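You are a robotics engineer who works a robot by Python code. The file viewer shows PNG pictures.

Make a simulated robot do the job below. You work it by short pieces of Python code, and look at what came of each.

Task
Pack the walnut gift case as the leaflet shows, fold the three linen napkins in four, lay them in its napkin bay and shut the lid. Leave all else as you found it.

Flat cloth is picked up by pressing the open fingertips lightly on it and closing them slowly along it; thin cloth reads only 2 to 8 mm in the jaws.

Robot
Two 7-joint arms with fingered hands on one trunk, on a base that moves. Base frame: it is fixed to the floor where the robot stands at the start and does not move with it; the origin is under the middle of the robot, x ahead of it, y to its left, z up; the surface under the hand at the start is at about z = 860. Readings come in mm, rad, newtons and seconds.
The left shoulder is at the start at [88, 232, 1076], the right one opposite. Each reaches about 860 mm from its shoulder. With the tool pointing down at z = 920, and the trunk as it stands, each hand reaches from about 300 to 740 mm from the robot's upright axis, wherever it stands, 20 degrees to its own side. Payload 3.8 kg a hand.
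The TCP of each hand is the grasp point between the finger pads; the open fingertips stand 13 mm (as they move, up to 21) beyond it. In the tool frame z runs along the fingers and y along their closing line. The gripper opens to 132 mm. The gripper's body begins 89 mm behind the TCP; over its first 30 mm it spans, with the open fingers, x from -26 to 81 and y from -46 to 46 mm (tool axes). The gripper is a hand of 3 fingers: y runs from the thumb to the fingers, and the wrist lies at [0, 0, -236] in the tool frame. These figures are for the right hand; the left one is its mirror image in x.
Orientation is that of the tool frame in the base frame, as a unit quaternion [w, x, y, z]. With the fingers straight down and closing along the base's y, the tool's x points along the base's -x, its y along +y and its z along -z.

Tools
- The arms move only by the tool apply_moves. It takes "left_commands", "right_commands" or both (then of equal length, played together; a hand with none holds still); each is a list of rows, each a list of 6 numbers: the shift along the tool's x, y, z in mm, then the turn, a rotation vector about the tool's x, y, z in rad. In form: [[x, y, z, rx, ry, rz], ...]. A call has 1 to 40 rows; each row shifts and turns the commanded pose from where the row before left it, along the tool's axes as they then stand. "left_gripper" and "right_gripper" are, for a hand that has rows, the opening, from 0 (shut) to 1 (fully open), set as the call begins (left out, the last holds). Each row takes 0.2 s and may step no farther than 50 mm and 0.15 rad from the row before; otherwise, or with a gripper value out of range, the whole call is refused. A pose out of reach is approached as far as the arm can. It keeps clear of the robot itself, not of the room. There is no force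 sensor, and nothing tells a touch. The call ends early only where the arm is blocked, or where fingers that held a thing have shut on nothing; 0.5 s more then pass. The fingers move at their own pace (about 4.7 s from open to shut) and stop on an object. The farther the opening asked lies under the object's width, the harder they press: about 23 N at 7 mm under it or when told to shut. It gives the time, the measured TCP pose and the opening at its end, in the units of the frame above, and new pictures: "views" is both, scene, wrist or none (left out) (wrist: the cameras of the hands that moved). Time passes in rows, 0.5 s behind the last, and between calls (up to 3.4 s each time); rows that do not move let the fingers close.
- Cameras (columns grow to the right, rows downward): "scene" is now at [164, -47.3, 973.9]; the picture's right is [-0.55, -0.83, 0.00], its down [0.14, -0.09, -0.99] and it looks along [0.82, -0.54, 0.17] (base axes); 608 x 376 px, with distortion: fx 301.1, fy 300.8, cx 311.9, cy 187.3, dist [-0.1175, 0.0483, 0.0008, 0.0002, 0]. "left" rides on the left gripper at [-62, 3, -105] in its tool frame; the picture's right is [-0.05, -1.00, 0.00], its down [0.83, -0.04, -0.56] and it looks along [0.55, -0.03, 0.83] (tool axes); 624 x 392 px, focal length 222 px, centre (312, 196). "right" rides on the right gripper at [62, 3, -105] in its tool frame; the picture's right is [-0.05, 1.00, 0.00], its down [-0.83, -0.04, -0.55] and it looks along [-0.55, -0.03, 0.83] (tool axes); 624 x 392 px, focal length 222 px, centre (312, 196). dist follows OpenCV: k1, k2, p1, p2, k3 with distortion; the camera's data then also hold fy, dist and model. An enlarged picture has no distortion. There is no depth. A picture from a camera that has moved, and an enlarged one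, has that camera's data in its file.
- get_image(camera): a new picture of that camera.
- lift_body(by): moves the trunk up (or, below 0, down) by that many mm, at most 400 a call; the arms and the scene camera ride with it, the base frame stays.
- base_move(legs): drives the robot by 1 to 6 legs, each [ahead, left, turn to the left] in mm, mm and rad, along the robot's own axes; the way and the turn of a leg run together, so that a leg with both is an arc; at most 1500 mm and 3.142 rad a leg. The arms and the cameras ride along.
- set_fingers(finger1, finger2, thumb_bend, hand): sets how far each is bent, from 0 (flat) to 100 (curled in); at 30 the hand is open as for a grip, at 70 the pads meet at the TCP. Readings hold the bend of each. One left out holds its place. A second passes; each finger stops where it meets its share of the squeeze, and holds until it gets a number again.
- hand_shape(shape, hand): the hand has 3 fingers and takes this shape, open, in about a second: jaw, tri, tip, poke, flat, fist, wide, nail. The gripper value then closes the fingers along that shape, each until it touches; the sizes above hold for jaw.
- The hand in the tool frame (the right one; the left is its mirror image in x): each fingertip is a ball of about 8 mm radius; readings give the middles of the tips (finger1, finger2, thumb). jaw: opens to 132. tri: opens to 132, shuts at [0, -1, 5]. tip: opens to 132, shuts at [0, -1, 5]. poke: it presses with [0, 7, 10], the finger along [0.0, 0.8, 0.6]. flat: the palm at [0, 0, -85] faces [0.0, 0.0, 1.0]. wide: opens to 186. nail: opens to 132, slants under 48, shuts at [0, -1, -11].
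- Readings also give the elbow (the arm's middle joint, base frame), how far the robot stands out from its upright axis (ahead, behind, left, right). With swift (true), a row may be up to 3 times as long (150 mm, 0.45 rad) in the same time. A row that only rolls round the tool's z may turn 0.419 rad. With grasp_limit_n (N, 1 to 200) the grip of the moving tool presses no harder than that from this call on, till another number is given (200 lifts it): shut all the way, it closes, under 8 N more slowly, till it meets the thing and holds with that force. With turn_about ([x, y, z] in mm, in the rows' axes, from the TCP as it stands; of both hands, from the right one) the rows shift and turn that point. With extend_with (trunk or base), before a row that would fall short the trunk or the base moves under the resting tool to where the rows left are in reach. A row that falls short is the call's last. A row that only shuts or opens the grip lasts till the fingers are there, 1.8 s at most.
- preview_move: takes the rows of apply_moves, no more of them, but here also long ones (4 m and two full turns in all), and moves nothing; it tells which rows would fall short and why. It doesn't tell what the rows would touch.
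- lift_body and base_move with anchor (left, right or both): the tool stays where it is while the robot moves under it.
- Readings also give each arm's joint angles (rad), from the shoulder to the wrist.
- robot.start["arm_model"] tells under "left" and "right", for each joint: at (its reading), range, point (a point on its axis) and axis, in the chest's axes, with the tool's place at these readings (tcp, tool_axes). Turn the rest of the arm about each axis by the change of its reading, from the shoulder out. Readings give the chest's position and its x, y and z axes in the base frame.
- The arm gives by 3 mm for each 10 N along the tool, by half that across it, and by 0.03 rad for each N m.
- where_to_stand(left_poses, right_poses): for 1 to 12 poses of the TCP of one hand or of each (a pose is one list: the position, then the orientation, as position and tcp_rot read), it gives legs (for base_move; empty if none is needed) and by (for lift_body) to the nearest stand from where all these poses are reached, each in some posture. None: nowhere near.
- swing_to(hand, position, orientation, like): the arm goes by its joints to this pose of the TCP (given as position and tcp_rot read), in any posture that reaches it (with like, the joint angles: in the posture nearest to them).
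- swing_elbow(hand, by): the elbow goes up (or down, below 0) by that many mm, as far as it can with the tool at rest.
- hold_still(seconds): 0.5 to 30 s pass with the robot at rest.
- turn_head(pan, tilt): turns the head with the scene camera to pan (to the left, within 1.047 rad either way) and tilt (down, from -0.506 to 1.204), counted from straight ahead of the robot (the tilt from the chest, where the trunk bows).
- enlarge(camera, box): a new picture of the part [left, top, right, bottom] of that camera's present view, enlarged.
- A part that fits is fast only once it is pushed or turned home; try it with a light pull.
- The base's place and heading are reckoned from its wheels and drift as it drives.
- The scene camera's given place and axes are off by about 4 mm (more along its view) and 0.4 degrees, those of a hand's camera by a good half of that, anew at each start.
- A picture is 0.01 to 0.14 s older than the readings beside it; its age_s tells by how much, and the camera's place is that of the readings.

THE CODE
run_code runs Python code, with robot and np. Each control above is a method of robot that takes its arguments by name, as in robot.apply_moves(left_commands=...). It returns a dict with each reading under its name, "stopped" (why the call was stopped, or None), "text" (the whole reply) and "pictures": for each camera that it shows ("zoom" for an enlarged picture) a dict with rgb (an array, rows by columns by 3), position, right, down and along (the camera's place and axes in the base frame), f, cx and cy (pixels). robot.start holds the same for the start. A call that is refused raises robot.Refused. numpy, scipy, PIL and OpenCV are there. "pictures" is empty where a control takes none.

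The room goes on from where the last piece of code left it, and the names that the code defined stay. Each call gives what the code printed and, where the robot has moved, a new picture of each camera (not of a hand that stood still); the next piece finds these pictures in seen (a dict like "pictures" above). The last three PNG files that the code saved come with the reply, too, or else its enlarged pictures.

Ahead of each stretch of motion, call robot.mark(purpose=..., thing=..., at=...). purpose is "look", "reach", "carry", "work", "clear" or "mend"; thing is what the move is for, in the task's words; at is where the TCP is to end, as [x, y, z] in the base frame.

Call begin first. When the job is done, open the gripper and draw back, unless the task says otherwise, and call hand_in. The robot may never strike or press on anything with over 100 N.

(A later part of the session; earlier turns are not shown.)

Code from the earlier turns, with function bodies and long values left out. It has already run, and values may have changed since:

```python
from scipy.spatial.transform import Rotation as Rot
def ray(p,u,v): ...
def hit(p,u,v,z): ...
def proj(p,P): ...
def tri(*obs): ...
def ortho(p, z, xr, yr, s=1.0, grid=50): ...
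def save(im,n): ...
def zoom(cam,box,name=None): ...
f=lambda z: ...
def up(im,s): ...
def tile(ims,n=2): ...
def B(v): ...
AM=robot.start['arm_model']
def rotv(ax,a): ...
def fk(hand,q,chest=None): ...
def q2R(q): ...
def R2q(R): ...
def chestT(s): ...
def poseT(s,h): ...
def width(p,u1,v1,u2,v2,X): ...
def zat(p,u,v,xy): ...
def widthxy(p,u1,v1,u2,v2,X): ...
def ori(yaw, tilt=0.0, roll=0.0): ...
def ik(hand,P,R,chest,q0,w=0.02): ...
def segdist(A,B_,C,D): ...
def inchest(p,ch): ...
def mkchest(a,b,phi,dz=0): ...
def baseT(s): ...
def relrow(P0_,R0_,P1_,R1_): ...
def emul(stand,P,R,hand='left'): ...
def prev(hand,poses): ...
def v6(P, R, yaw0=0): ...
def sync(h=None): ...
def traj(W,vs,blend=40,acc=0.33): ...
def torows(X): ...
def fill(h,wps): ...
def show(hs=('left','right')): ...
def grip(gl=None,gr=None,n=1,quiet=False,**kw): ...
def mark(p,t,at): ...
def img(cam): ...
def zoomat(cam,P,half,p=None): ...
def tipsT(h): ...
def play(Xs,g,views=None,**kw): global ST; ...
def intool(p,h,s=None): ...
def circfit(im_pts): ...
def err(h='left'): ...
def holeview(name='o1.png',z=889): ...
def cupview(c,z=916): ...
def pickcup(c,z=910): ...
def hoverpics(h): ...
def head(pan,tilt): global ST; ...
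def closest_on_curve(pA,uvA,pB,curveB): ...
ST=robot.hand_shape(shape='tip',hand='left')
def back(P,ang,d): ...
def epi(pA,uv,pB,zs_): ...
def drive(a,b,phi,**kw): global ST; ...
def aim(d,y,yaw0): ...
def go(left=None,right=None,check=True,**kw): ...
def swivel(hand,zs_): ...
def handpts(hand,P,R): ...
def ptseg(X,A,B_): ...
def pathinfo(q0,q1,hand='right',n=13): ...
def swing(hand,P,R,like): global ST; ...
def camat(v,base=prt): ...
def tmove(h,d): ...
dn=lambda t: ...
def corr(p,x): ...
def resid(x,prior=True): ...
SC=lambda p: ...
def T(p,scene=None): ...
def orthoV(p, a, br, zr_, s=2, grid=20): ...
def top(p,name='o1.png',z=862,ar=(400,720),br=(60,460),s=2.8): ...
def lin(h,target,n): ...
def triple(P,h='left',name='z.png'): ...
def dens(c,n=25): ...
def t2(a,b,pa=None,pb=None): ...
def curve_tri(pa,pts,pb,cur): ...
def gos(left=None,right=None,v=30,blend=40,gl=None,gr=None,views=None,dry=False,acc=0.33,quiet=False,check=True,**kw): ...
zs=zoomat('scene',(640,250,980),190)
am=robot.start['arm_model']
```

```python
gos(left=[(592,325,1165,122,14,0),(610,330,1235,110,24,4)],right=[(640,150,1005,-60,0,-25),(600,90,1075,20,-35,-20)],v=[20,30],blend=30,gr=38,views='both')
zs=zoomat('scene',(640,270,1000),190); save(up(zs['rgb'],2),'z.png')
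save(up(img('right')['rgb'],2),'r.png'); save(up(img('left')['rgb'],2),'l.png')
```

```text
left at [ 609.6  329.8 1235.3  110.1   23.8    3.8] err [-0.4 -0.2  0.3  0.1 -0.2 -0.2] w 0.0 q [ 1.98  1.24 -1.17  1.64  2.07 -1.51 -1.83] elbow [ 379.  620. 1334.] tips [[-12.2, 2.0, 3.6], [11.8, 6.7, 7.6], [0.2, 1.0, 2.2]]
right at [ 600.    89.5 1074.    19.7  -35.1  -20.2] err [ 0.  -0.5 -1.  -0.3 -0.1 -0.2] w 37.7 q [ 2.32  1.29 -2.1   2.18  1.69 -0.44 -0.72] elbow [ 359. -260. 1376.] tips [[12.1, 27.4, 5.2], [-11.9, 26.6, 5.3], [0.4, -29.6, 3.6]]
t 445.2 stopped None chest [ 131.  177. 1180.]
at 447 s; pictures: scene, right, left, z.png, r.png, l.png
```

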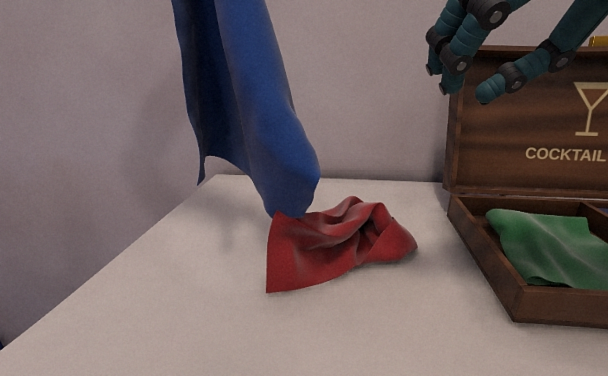

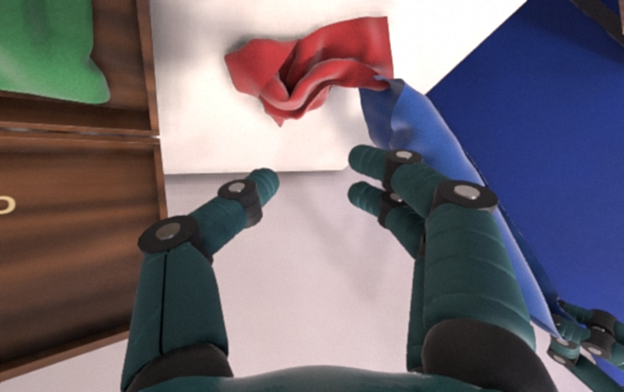

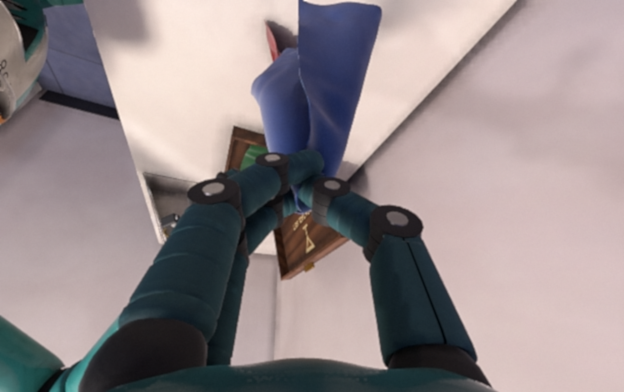

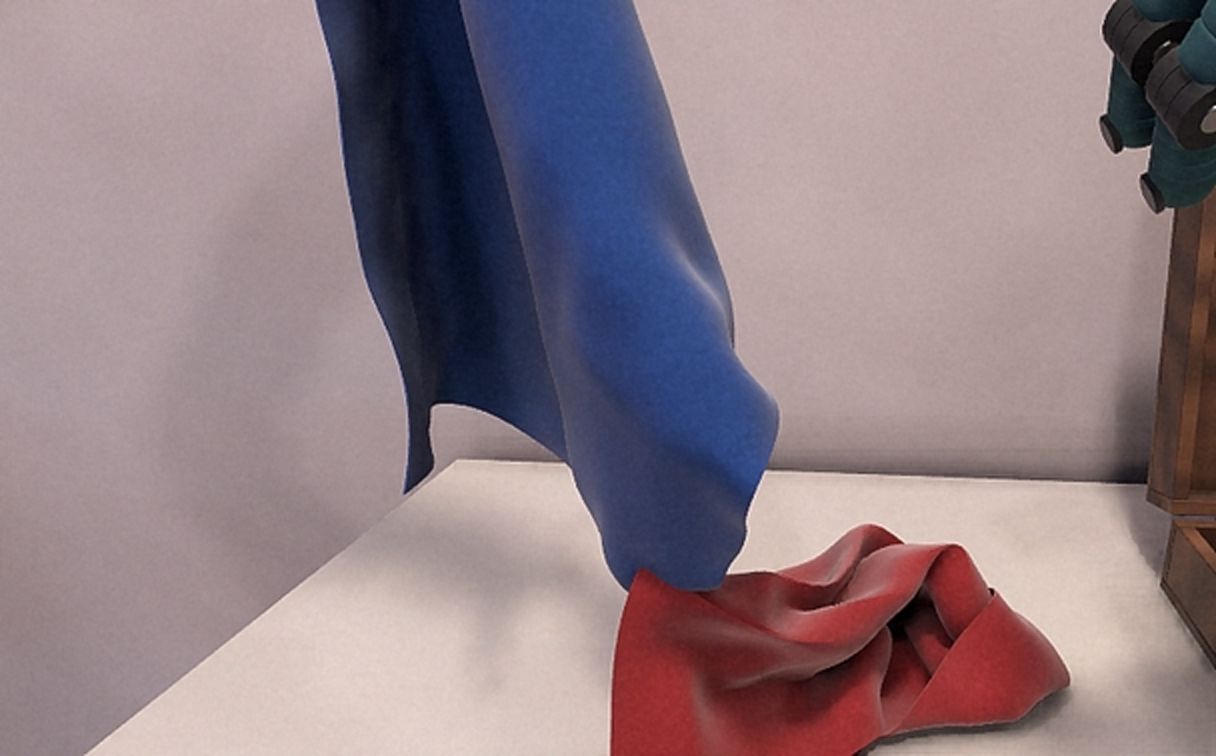

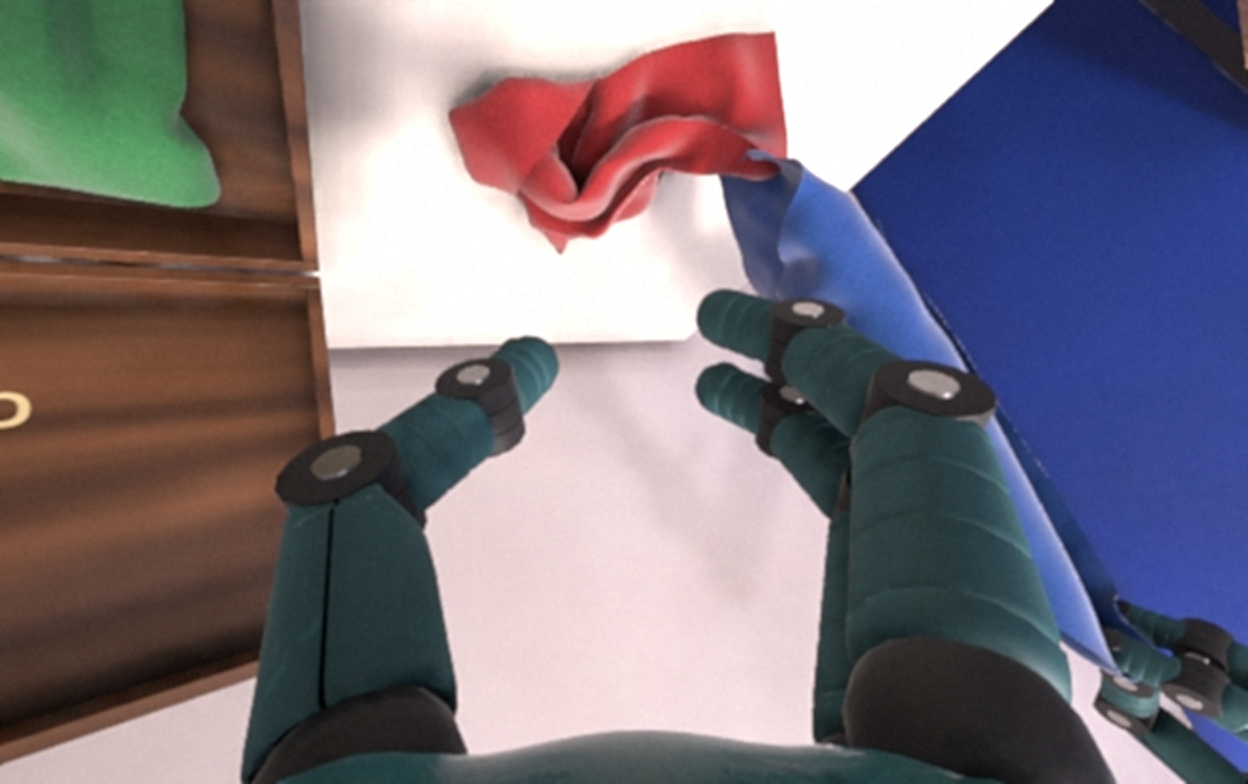

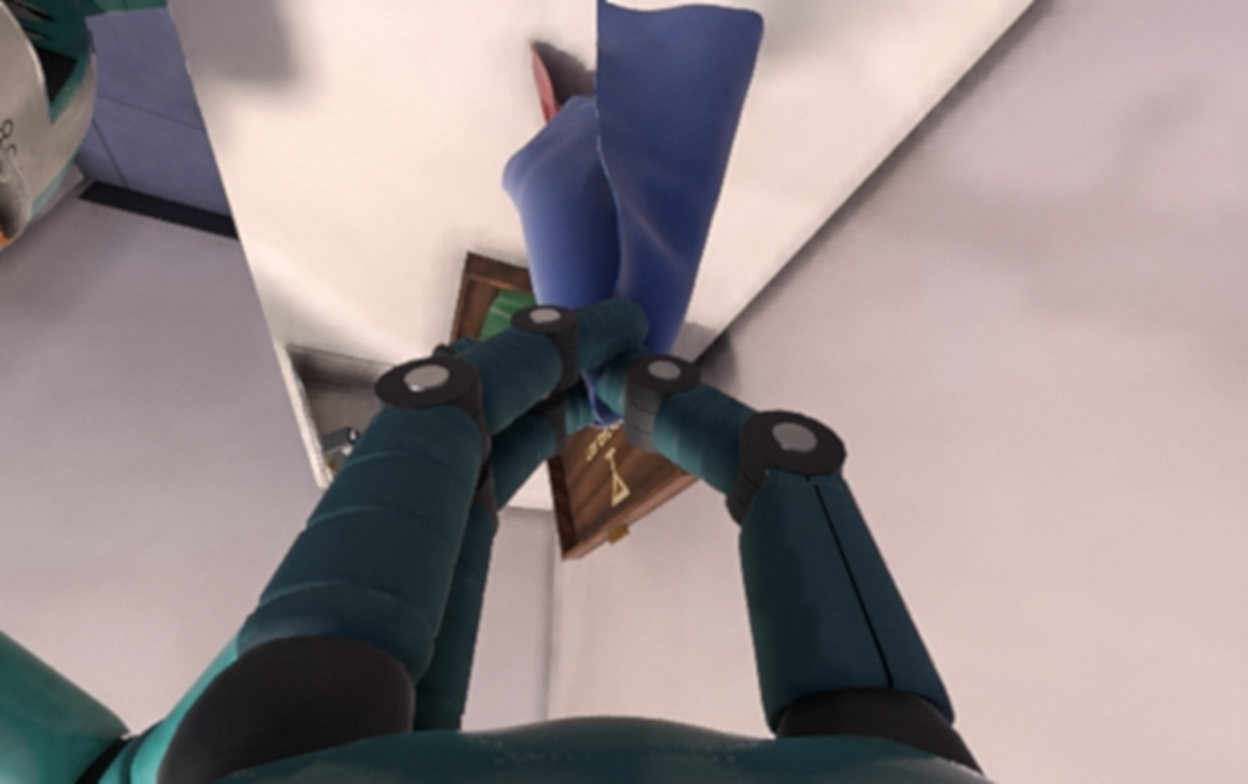

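```python
mark('reach','blue napkin',(620,280,1010))
gos(left=[(595,325,1255,45,-5,18)],v=22,views='both')
zs=zoomat('scene',(610,290,1000),170); save(up(zs['rgb'],2),'z.png')
zr=zoomat('right',(610,290,1000),170); save(up(zr['rgb'],2),'r.png'); save(up(img('left')['rgb'],2),'l.png')
```

```text
left at [ 594.5  325.5 1254.8   44.9   -4.9   17.9] err [-0.5  0.5 -0.2 -0.1  0.1 -0.1] w 0.0 q [ 2.01  1.14 -1.06  1.68  1.9  -1.72 -2.85] elbow [ 396.  594. 1344.] tips [[-11.8, 1.8, 2.8], [11.8, 6.7, 7.6], [0.2, 1.0, 2.2]]
t 451.0 stopped None chest [ 131.  177. 1180.]
at 452 s; pictures: scene, left, z.png, r.png, l.png
```

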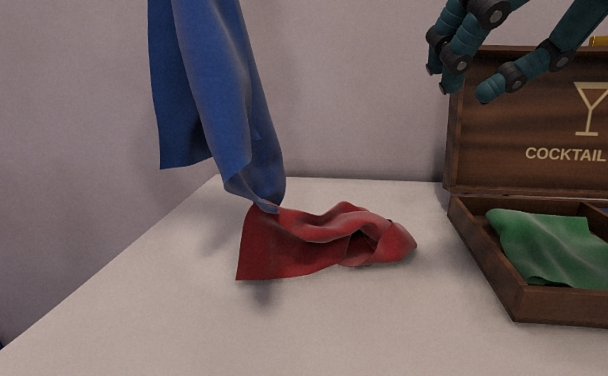

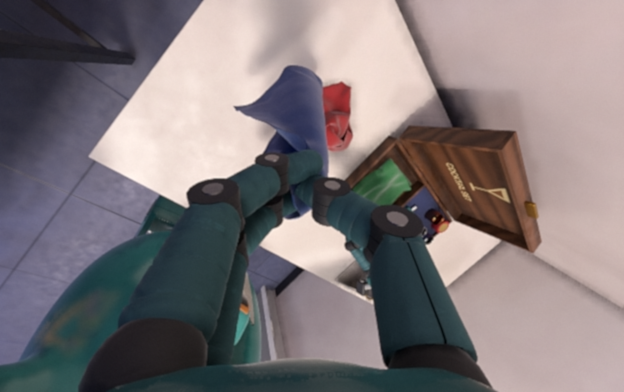

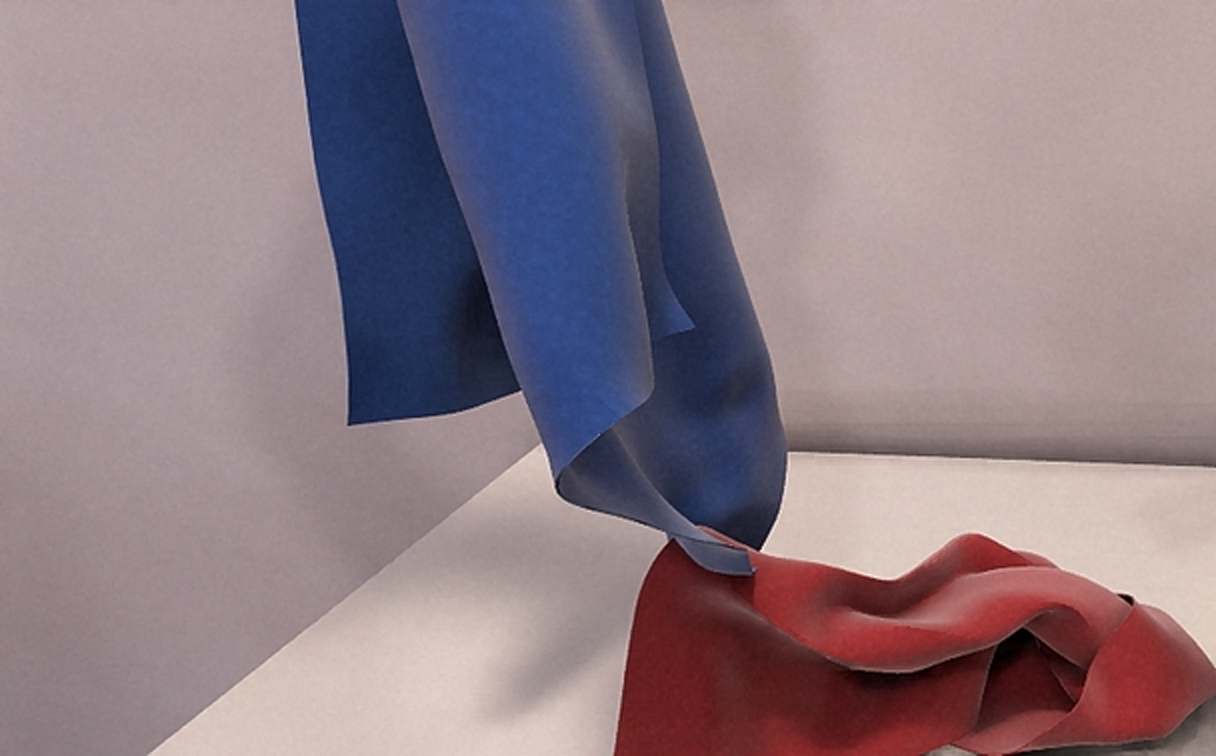

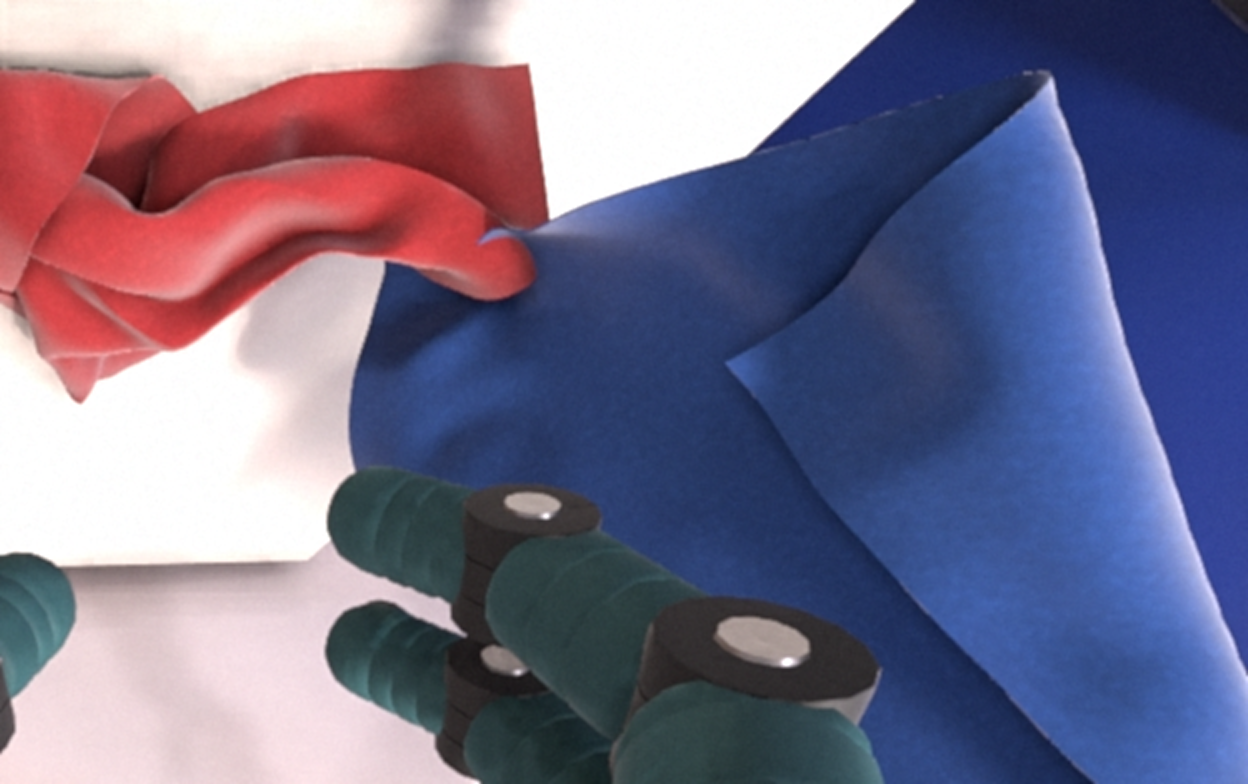

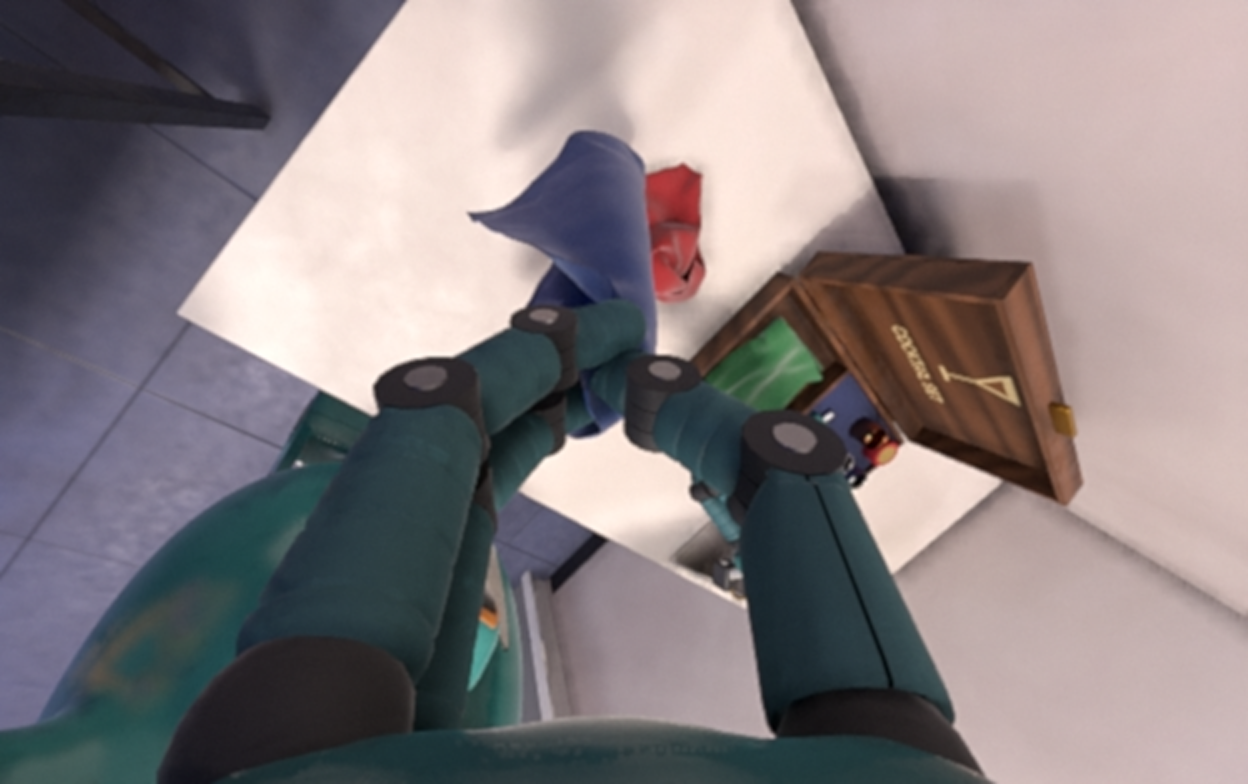

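```python
zs=zoomat('scene',(620,280,1010),70); zr=zoomat('right',(620,280,1010),130)
save(up(np.clip((zs['rgb']/255.)**0.7*255,0,255).astype(np.uint8),2),'z.png'); save(up(zr['rgb'],2),'r.png')
```

```text
at 452 s; pictures: z.png, r.png
```

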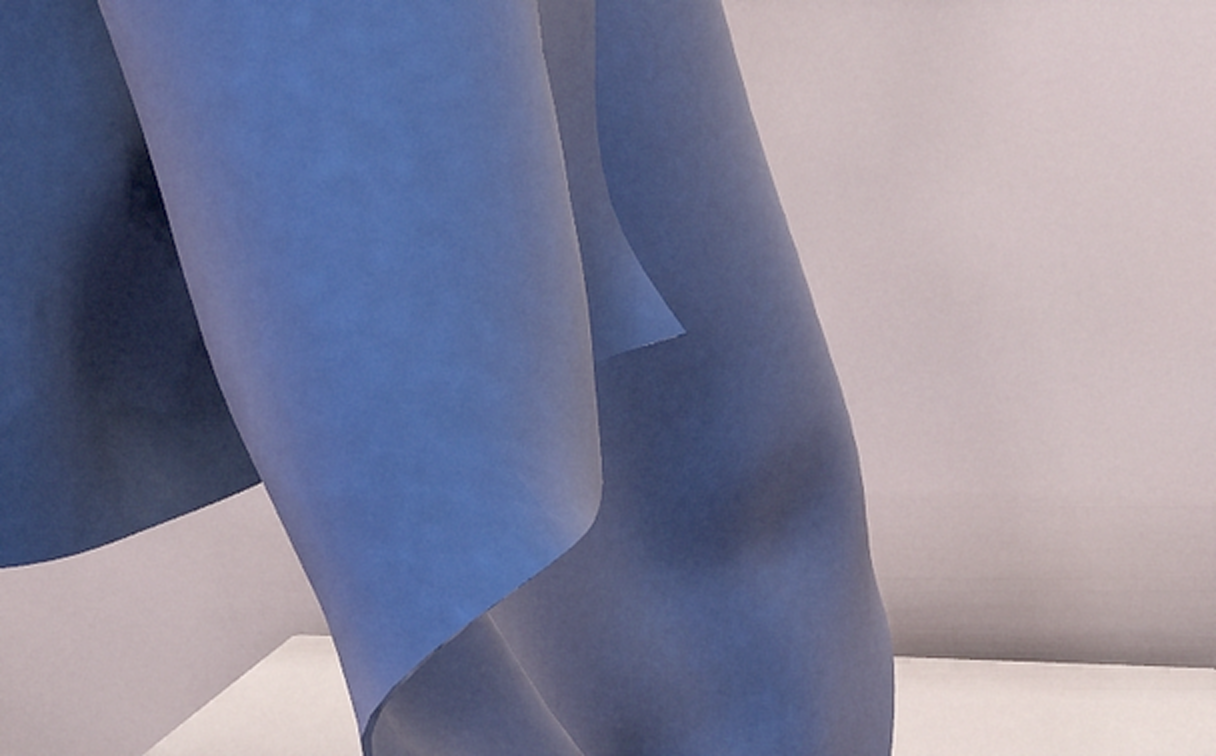

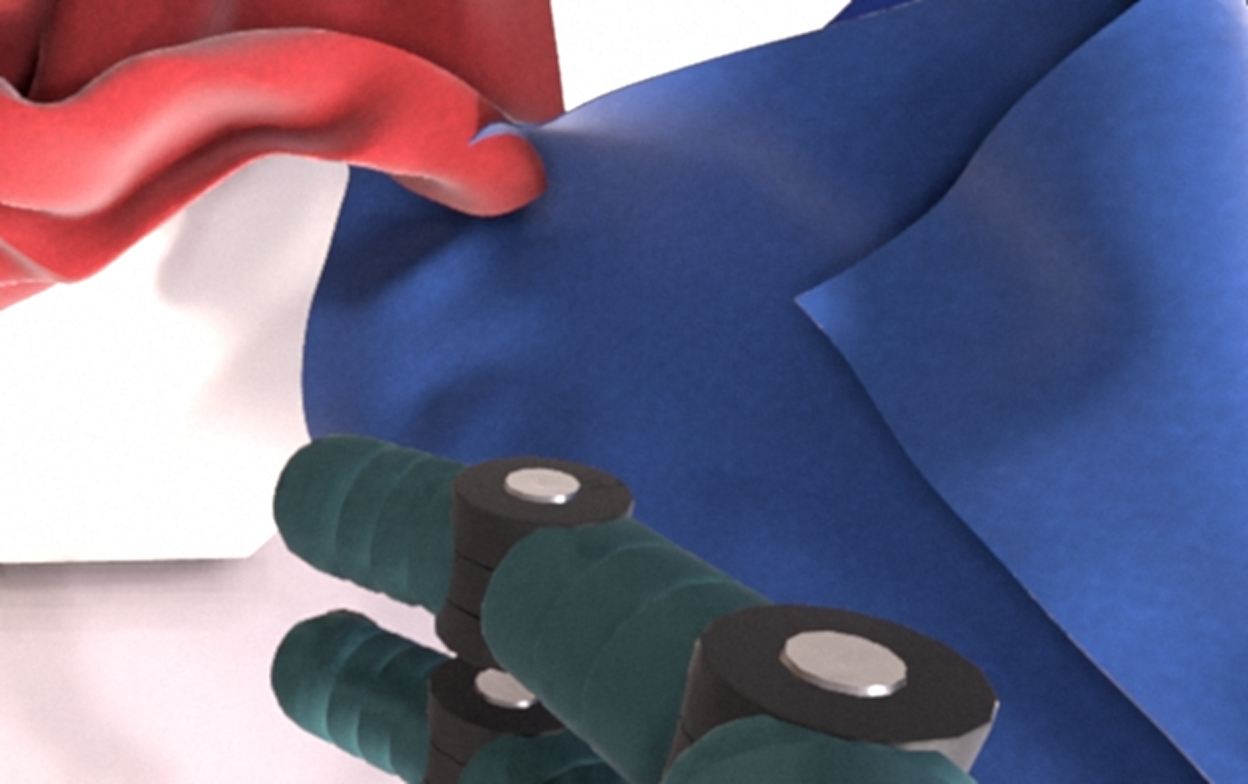

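```python
print(t2((687,333),(795,299),zs,zr))
print('top hem'); h1=curve_tri(zs,[(660,292),(635,252),(612,205),(598,140),(596,50)],zr,[(795,299),(830,338),(870,398),(915,468),(970,530),(1030,600),(1100,672),(1200,770)])
print('side hem'); h2=curve_tri(zs,[(655,342),(625,351),(600,360),(598,520),(540,572),(480,617)],zr,[(795,299),(840,272),(890,243),(935,205),(975,155),(1020,98),(1080,45),(1135,0)])
```

```text
(array([ 574.36,  258.57, 1026.5 ]), [0.6, 0.6])
top hem
(660, 292) [ 574.  261. 1031.] 0.1
(635, 252) [ 574.  263. 1035.] 0.1
(612, 205) [ 575.  265. 1039.] 0.0
(598, 140) [ 575.  266. 1045.] 0.0
(596, 50) [ 575.  266. 1053.] 0.2
side hem
(655, 342) [ 560.  257. 1029.] 0.6
(625, 351) [ 563.  261. 1027.] 0.7
(600, 360) [ 564.  264. 1026.] 0.7
(598, 520) [ 527.  253. 1023.] 0.0
(540, 572) [ 519.  255. 1021.] 0.0
(480, 617) [ 516.  260. 1019.] 0.5
at 452 s; pictures: none, as the robot has not moved
```

```python
print(np.round(AM['right']['range'],2).tolist()); print(np.round(AM['left']['range'],2).tolist())
ch=chestT(ST); q0=ST['right_joint angles']
for yaw in (110,125,140):
    for tilt in (-35,-50,-65):
        q,ep,er=ik('right',np.array([568,262,1038.]),ori(yaw,tilt,0),ch,q0)
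        print(yaw,tilt,np.round(q,2),round(ep,1),round(er,3),np.round(fk('right',q,ch)[2]) if True else '')
```

```text
[[-1.15, 2.97], [-0.4, 2.57], [-2.57, 2.57], [0.03, 2.51], [-2.86, 2.86], [-2.01, 2.01], [-3.0, 3.0]]
[[-1.15, 2.97], [-0.4, 2.57], [-2.57, 2.57], [0.03, 2.51], [-2.86, 2.86], [-2.01, 2.01], [-3.0, 3.0]]
110 -35 [ 1.82  0.73 -1.45  1.58  2.23 -1.01 -2.43] 0.0 0.0 [[ 153.    4. 1177.]
 [ 177.  -58. 1198.]
 [ 267.  -89. 1218.]
 [ 485. -134. 1260.]
 [ 545.  -54. 1255.]
 [ 614.  135. 1232.]
 [ 603.  164. 1187.]]
110 -50 [ 2.34  0.53 -2.46  1.57  0.67  0.87 -0.52] 0.0 0.0 [[ 153.    4. 1177.]
 [ 173.  -55. 1207.]
 [ 250.  -56. 1266.]
 [ 445.  -44. 1382.]
 [ 520.   -1. 1333.]
 [ 630.   92. 1190.]
 [ 615.  131. 1155.]]
110 -65 [ 2.14  0.64 -2.33  1.55  0.71  0.94 -0.66] 0.0 0.0 [[ 153.    4. 1177.]
 [ 175.  -56. 1204.]
 [ 260.  -71. 1249.]
 [ 471.  -91. 1332.]
 [ 543.  -46. 1279.]
 [ 641.   61. 1138.]
 [ 624.  108. 1115.]]
125 -35 [ 1.79  0.64 -1.4   1.39  2.3  -1.23 -2.73] 0.1 0.0 [[ 153.    4. 1177.]
 [ 177.  -58. 1197.]
 [ 270.  -81. 1212.]
 [ 494. -106. 1245.]
 [ 560.  -32. 1244.]
 [ 646.  151. 1232.]
 [ 627.  177. 1187.]]
125 -50 [ 2.27  0.43 -2.47  1.32  0.54  1.16 -0.55] 0.0 0.0 [[ 153.    4. 1177.]
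 [ 174.  -55. 1206.]
 [ 256.  -48. 1258.]
 [ 459.  -18. 1355.]
 [ 541.   24. 1316.]
 [ 672.  114. 1190.]
 [ 648.  148. 1155.]]
125 -65 [ 2.09  0.49 -2.36  1.25  0.6   1.28 -0.62] 0.1 0.0 [[ 153.    4. 1177.]
 [ 176.  -56. 1203.]
 [ 265.  -58. 1241.]
 [ 483.  -48. 1306.]
 [ 565.   -9. 1265.]
 [ 691.   86. 1138.]
 [ 662.  127. 1115.]]
140 -35 [ 2.37  0.25 -2.56  1.17  0.42  1.29 -0.59] 0.1 0.001 [[ 153.    4. 1177.]
 [ 173.  -55. 1208.]
 [ 248.  -28. 1262.]
 [ 438.   43. 1365.]
 [ 524.   88. 1339.]
 [ 672.  175. 1232.]
 [ 648.  195. 1187.]]
140 -50 [ 2.19  0.3  -2.49  1.03  0.47  1.46 -0.62] 0.1 0.001 [[ 153.    4. 1177.]
 [ 175.  -56. 1205.]
 [ 260.  -37. 1247.]
 [ 469.   17. 1319.]
 [ 557.   57. 1294.]
 [ 706.  145. 1190.]
 [ 674.  173. 1155.]]
140 -65 [ 2.01  0.3  -2.42  0.87  0.56  1.64 -0.62] 0.1 0.001 [[ 153.    4. 1177.]
 [ 176.  -56. 1202.]
 [ 268.  -42. 1228.]
 [ 489.    3. 1263.]
 [ 579.   38. 1239.]
 [ 732.  124. 1138.]
 [ 694.  156. 1115.]]
at 452 s; pictures: none, as the robot has not moved
```

```python
A=(132,-52,0); G=np.array([567,260.5,1039.5])
gos(right=[(620,150,1090,80,-48,-5),back(G,A,50)],v=28,blend=40,gr=33,views='both')
zs=zoomat('scene',(590,250,1045),100); zr=zoomat('right',G,150)
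save(up(np.clip((zs['rgb']/255.)**0.7*255,0,255).astype(np.uint8),2),'z.png'); save(up(np.clip((zr['rgb']/255.)**0.8*255,0,255).astype(np.uint8),2),'r.png')
print(proj(zs,(574.4,258.6,1026.5))*2,proj(zr,(574.4,258.6,1026.5))*2)
```

```text
right at [ 594.2  230.7 1069.2  131.8  -51.9    0.2] err [ 0.8 -0.5 -1.1 -0.2  0.1  0.2] w 32.9 q [ 1.55  0.55 -0.98  1.09  2.27 -1.6  -2.94] elbow [ 497. -106. 1169.] tips [[12.5, 24.9, 4.8], [-11.8, 25.0, 4.5], [0.1, -25.9, 3.8]]
t 456.9 stopped None chest [ 132.  177. 1179.]
[537.65 544.04] [594.94 308.66]
at 457 s; pictures: scene, right, z.png, r.png
```

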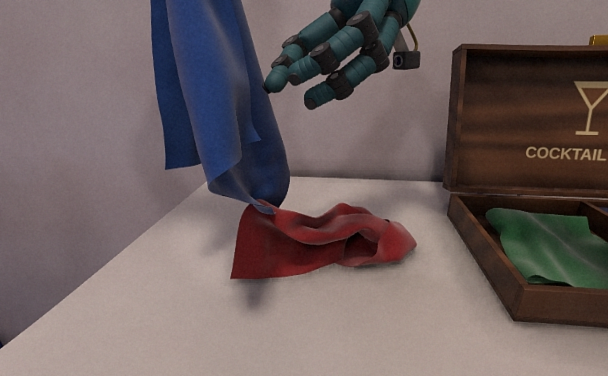

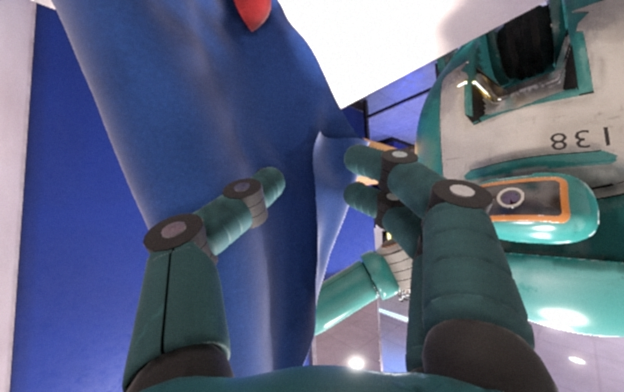

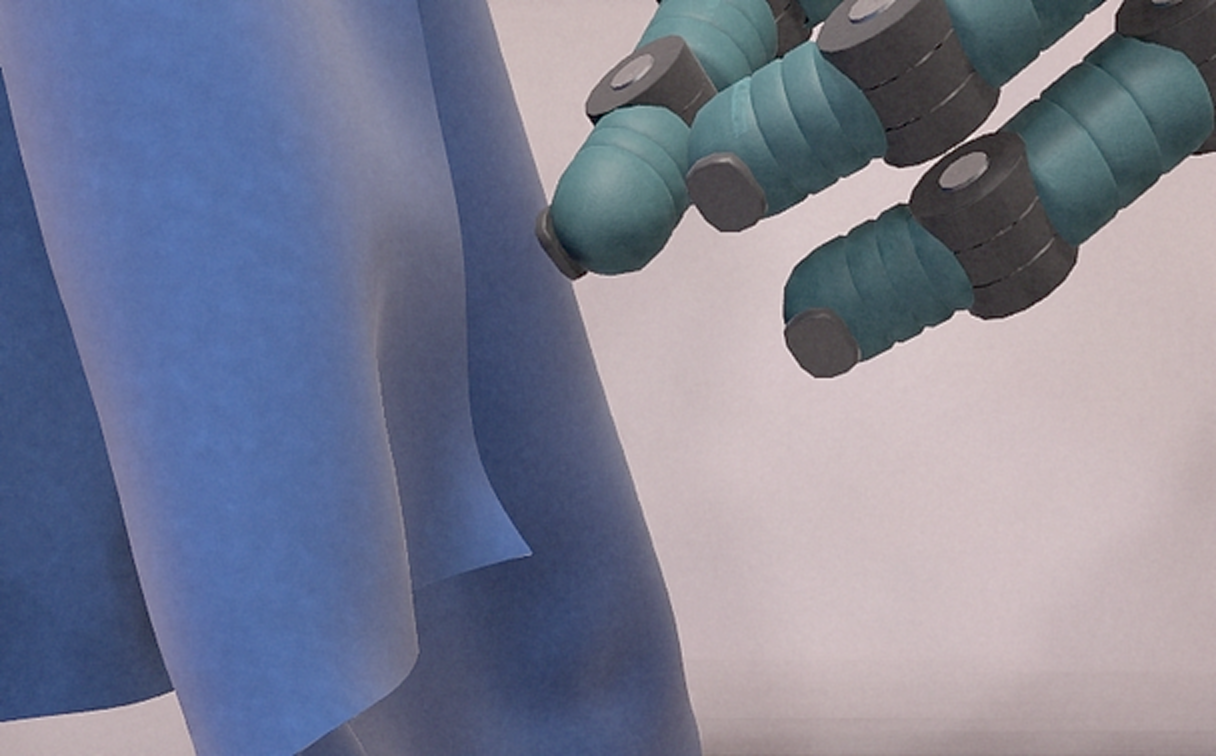

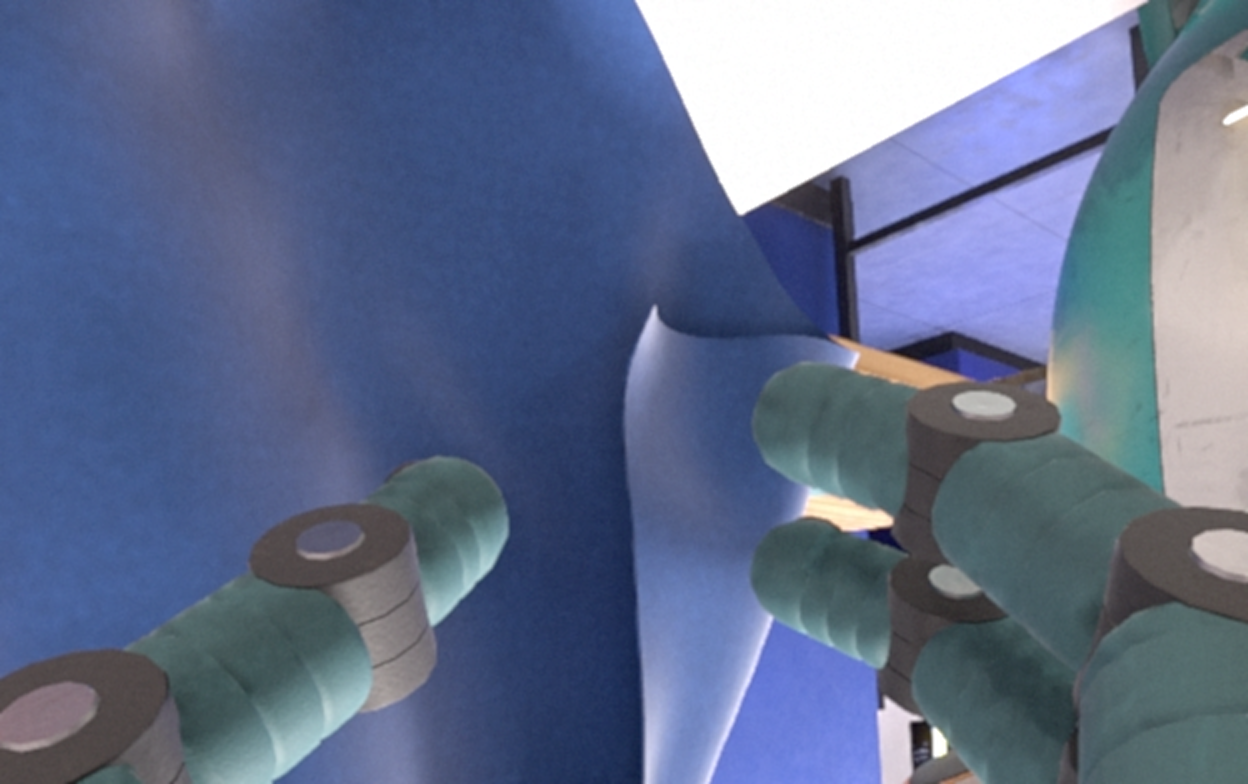

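```python
Q_,e=t2((532,554),(655,304),zs,zr); print(Q_,e)
h1=curve_tri(zs,[(500,505),(475,445),(468,350)],zr,[(655,304),(636,345),(626,390),(626,460),(632,540),(638,620),(643,700)])
h2=curve_tri(zs,[(490,563),(450,574),(415,586)],zr,[(655,304),(662,322),(685,333),(730,337),(790,335),(830,339),(858,353)])
```

```text
[ 563.88  255.61 1026.05] [1.7, 1.7]
(500, 505) [ 565.  261. 1034.] 0.1
(475, 445) [ 564.  263. 1042.] 0.2
(468, 350) [ 565.  263. 1054.] 0.1
(490, 563) [ 554.  259. 1028.] 1.0
(450, 574) [ 550.  262. 1027.] 1.6
(415, 586) [ 547.  266. 1025.] 2.0
at 457 s; pictures: none, as the robot has not moved
```

```python
G=np.array([557.5,260,1041]); A=(130,-52,0)
gos(right=[back(G,A,25),tuple(G)+A],v=[14,9],blend=12,quiet=True)
grip(gr=0,n=6,views='both')
zs=zoomat('scene',(570,255,1045),80); zr=zoomat('right',G,130)
save(tile([np.clip((p['rgb']/255.)**0.7*255,0,255).astype(np.uint8) for p in(zs,zr)]),'z.png')
```

```text
right at [ 558.4  260.  1039.8  129.9  -52.     0.3] err [ 0.9  0.  -1.2 -0.1  0.   0.3] w 0.0 q [ 1.47  0.56 -0.99  1.3   2.21 -1.44 -2.83] elbow [ 493. -115. 1143.] tips [[12.5, 2.0, 5.1], [-12.3, 5.2, 6.0], [-1.0, -2.0, 4.3]]
t 461.8 stopped None chest [ 132.  177. 1179.]
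at 462 s; pictures: scene, right, z.png
```

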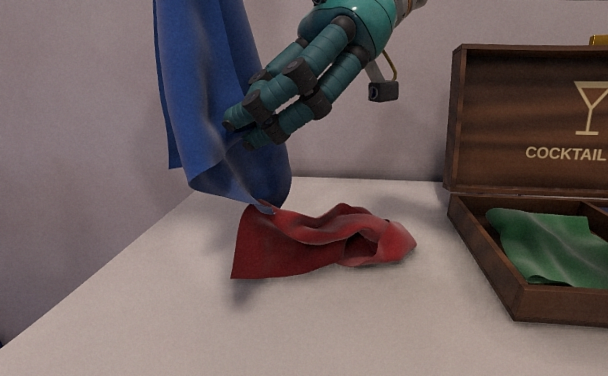

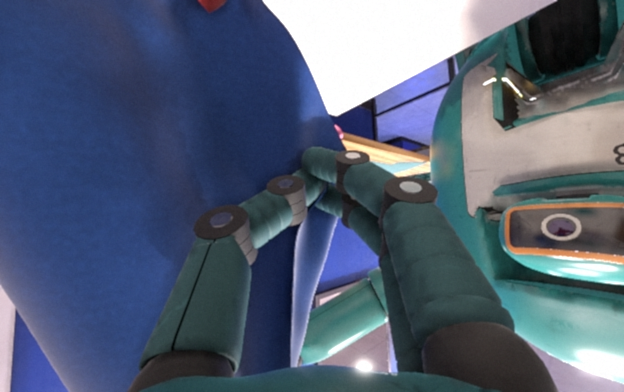

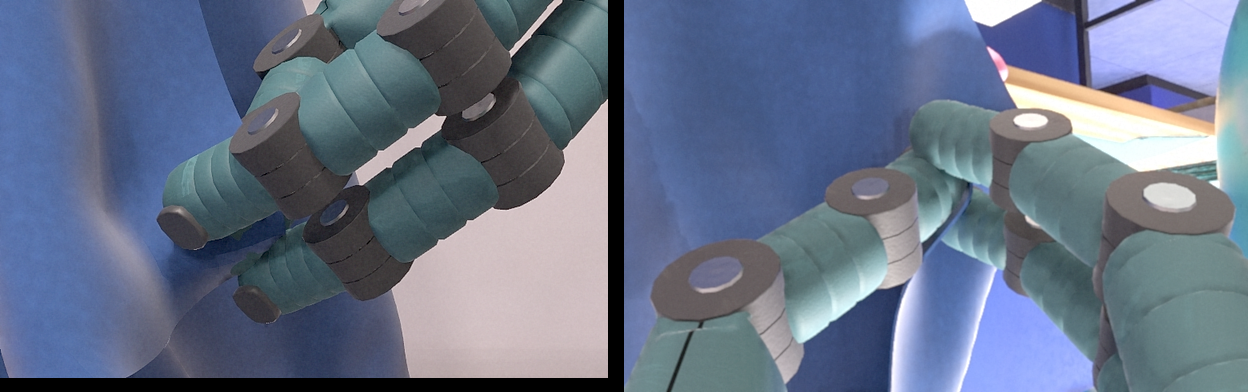

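```python
mark('work','blue napkin',(560,145,1170))
gos(left=[(585,350,1225,75,0,12),(570,392,1175,110,5,5)],right=[(550,200,1085,112,-30,0),(565,145,1172,88,-5,5)],v=20,blend=45,views='both')
zs=zoomat('scene',(580,260,980),260); save(up(zs['rgb'],2),'z.png')
save(up(img('right')['rgb'],2),'r.png'); save(up(img('left')['rgb'],2),'l.png')
```

```text
left at [ 569.2  392.2 1174.6  110.     4.6    5. ] err [-0.8  0.2 -0.4 -0.  -0.4 -0. ] w 0.0 q [ 1.96  1.29 -1.24  1.82  1.97 -1.7  -1.79] elbow [ 369.  632. 1329.] tips [[-12.3, 2.0, 4.0], [12.2, 5.0, 6.5], [0.6, 2.5, 1.8]]
right at [ 564.9  144.4 1170.9   87.7   -5.2    5.3] err [-0.1 -0.6 -1.1 -0.3 -0.2  0.3] w 0.0 q [ 2.04  0.87 -1.23  1.69  1.95 -1.64 -1.76] elbow [ 452. -154. 1341.] tips [[12.4, 0.6, 4.9], [-12.4, 6.2, 6.3], [-0.4, -0.7, 2.4]]
t 466.1 stopped None chest [ 131.  177. 1180.]
at 467 s; pictures: scene, right, left, z.png, r.png, l.png
```

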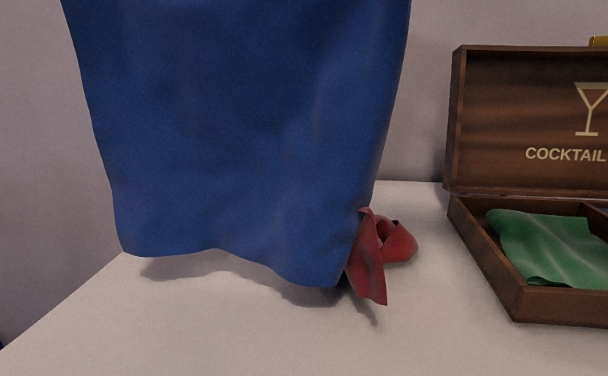

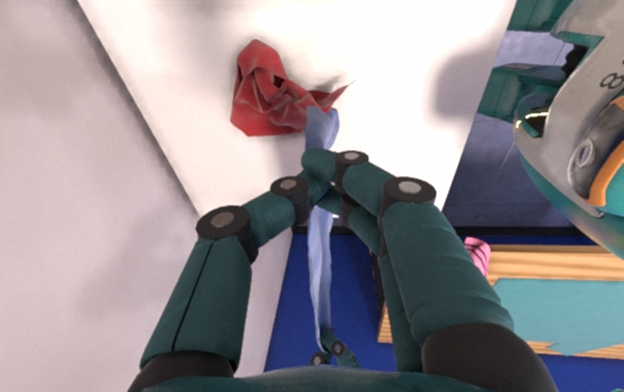

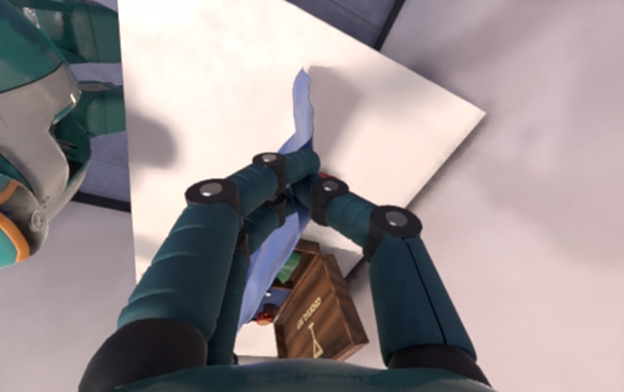

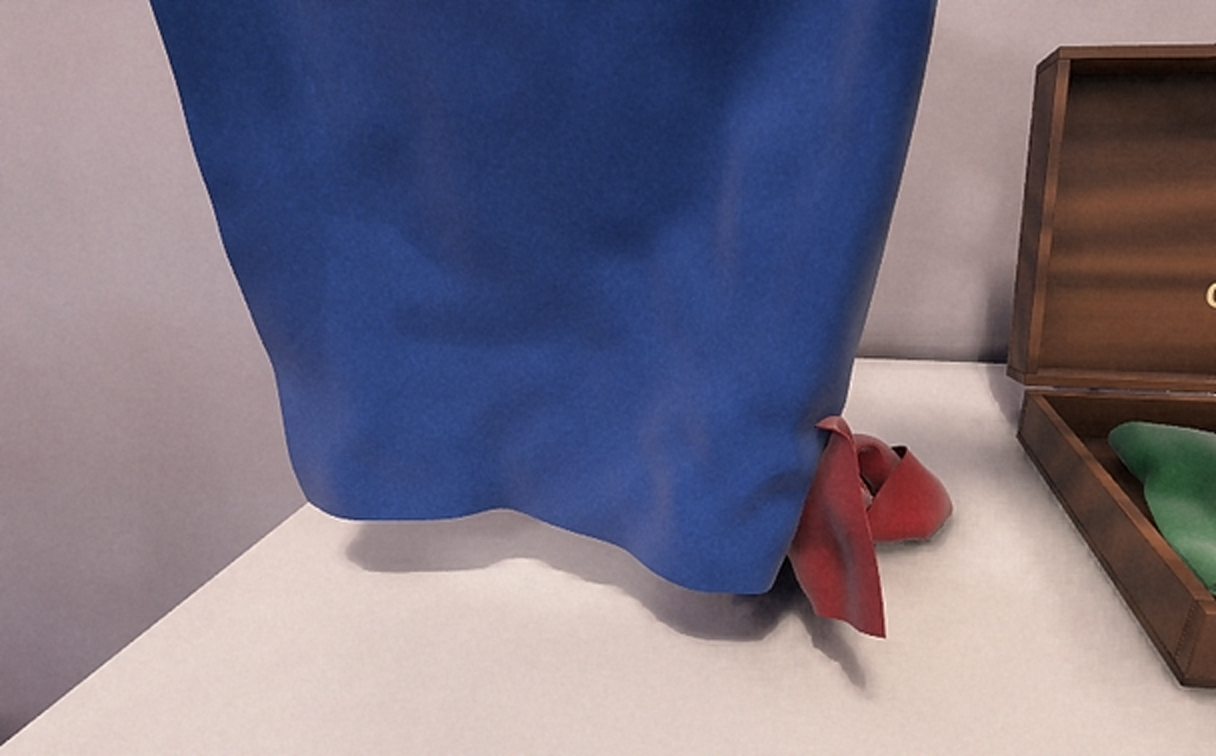

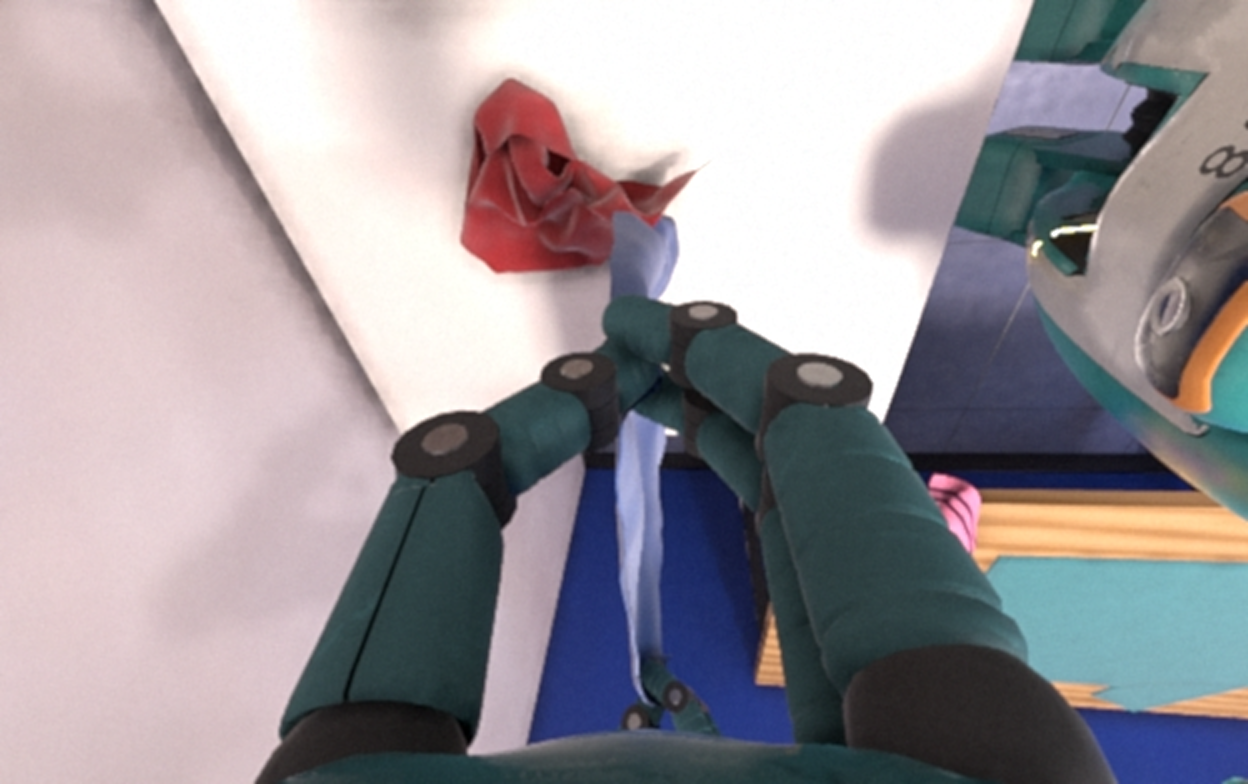

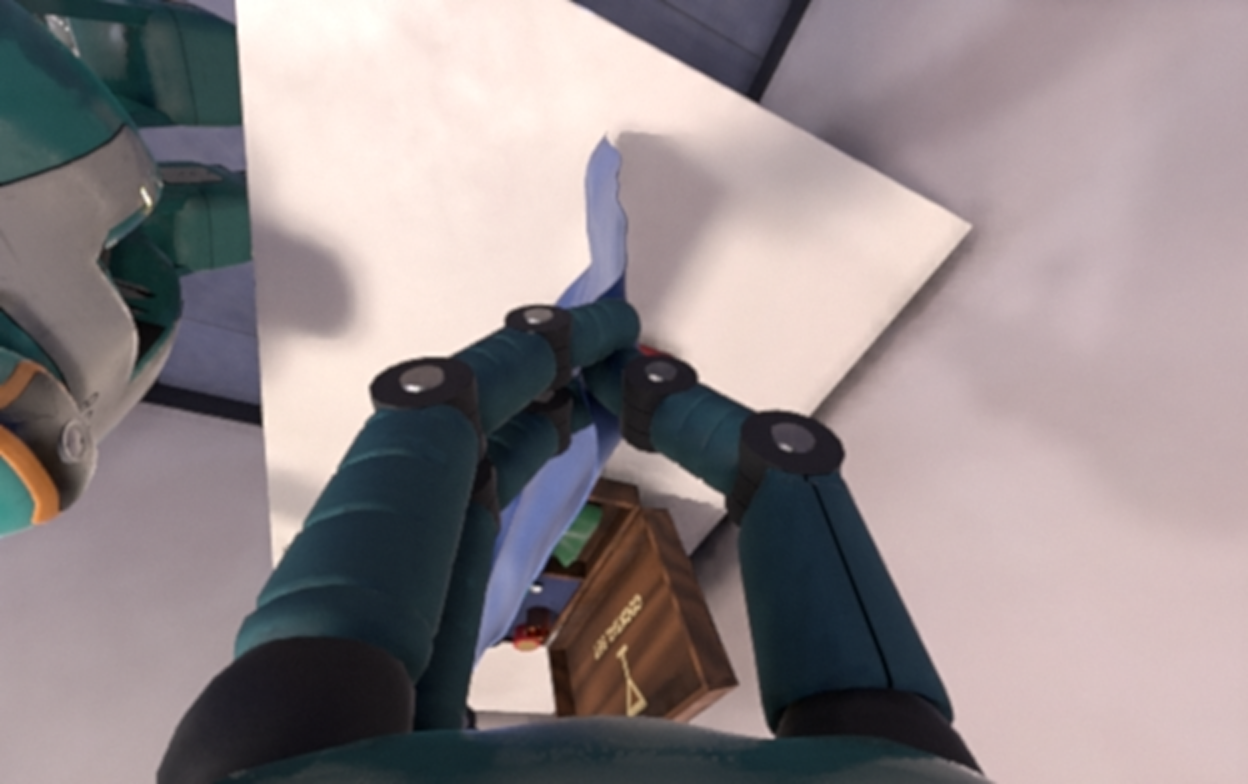

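```python
def both(a,br,z,w=254,dzl=3,LA=(108,5,5),RA=(88,-5,5)):
    return (a,br+w,z+dzl)+tuple(LA),(a,br,z)+tuple(RA)
W=[both(560,135,1300),both(490,60,1375),both(470,-15,1370),both(470,15,1290),both(485,110,1195),both(490,150,1165)]
gos(left=[w[0] for w in W],right=[w[1] for w in W],v=[30,26,22,18,18,14],blend=35,dry=True)
```

```text
29 rows: every row is in reach
left
at 467 s; pictures: scene
```

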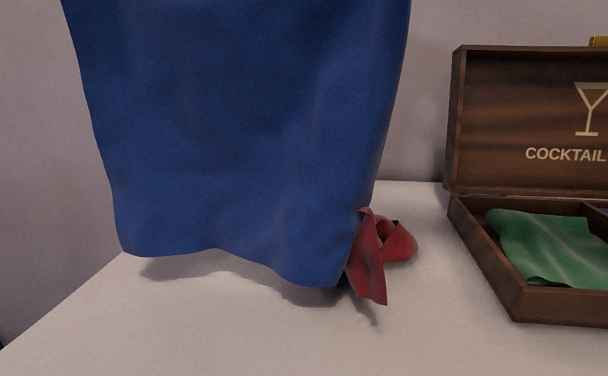

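```python
gos(left=[w[0] for w in W[:3]],right=[w[1] for w in W[:3]],v=[28,24,18],blend=45,views='both')
head(-0.15,0.72)
save(up(img('scene')['rgb'],2),'s.png'); save(up(img('right')['rgb'],2),'r.png'); save(up(img('left')['rgb'],2),'l.png')
```

```text
left at [ 469.9  238.1 1371.6  108.2    4.6    4.8] err [-0.1 -0.9 -1.4  0.2 -0.4 -0.2] w 0.0 q [ 2.57  0.9  -1.36  1.41  2.35 -1.92 -1.59] elbow [ 348.  493. 1462.] tips [[-12.3, 2.0, 4.0], [12.2, 5.0, 6.5], [0.6, 2.5, 1.8]]
right at [ 469.   -15.1 1367.8   87.7   -5.4    5.2] err [-1.  -0.1 -2.2 -0.3 -0.4  0.2] w 0.0 q [ 2.52  1.28 -1.36  1.57  2.35 -2.01 -2.01] elbow [ 322. -243. 1426.] tips [[12.4, 0.6, 4.9], [-12.4, 6.2, 6.3], [-0.4, -0.7, 2.4]]
t 471.1 stopped None chest [ 131.  177. 1180.]
head [-0.15, 0.721] [ 333.27  168.9  1052.05] [ 0.74 -0.1  -0.66]
at 474 s; pictures: scene, right, left, s.png, r.png, l.png
```

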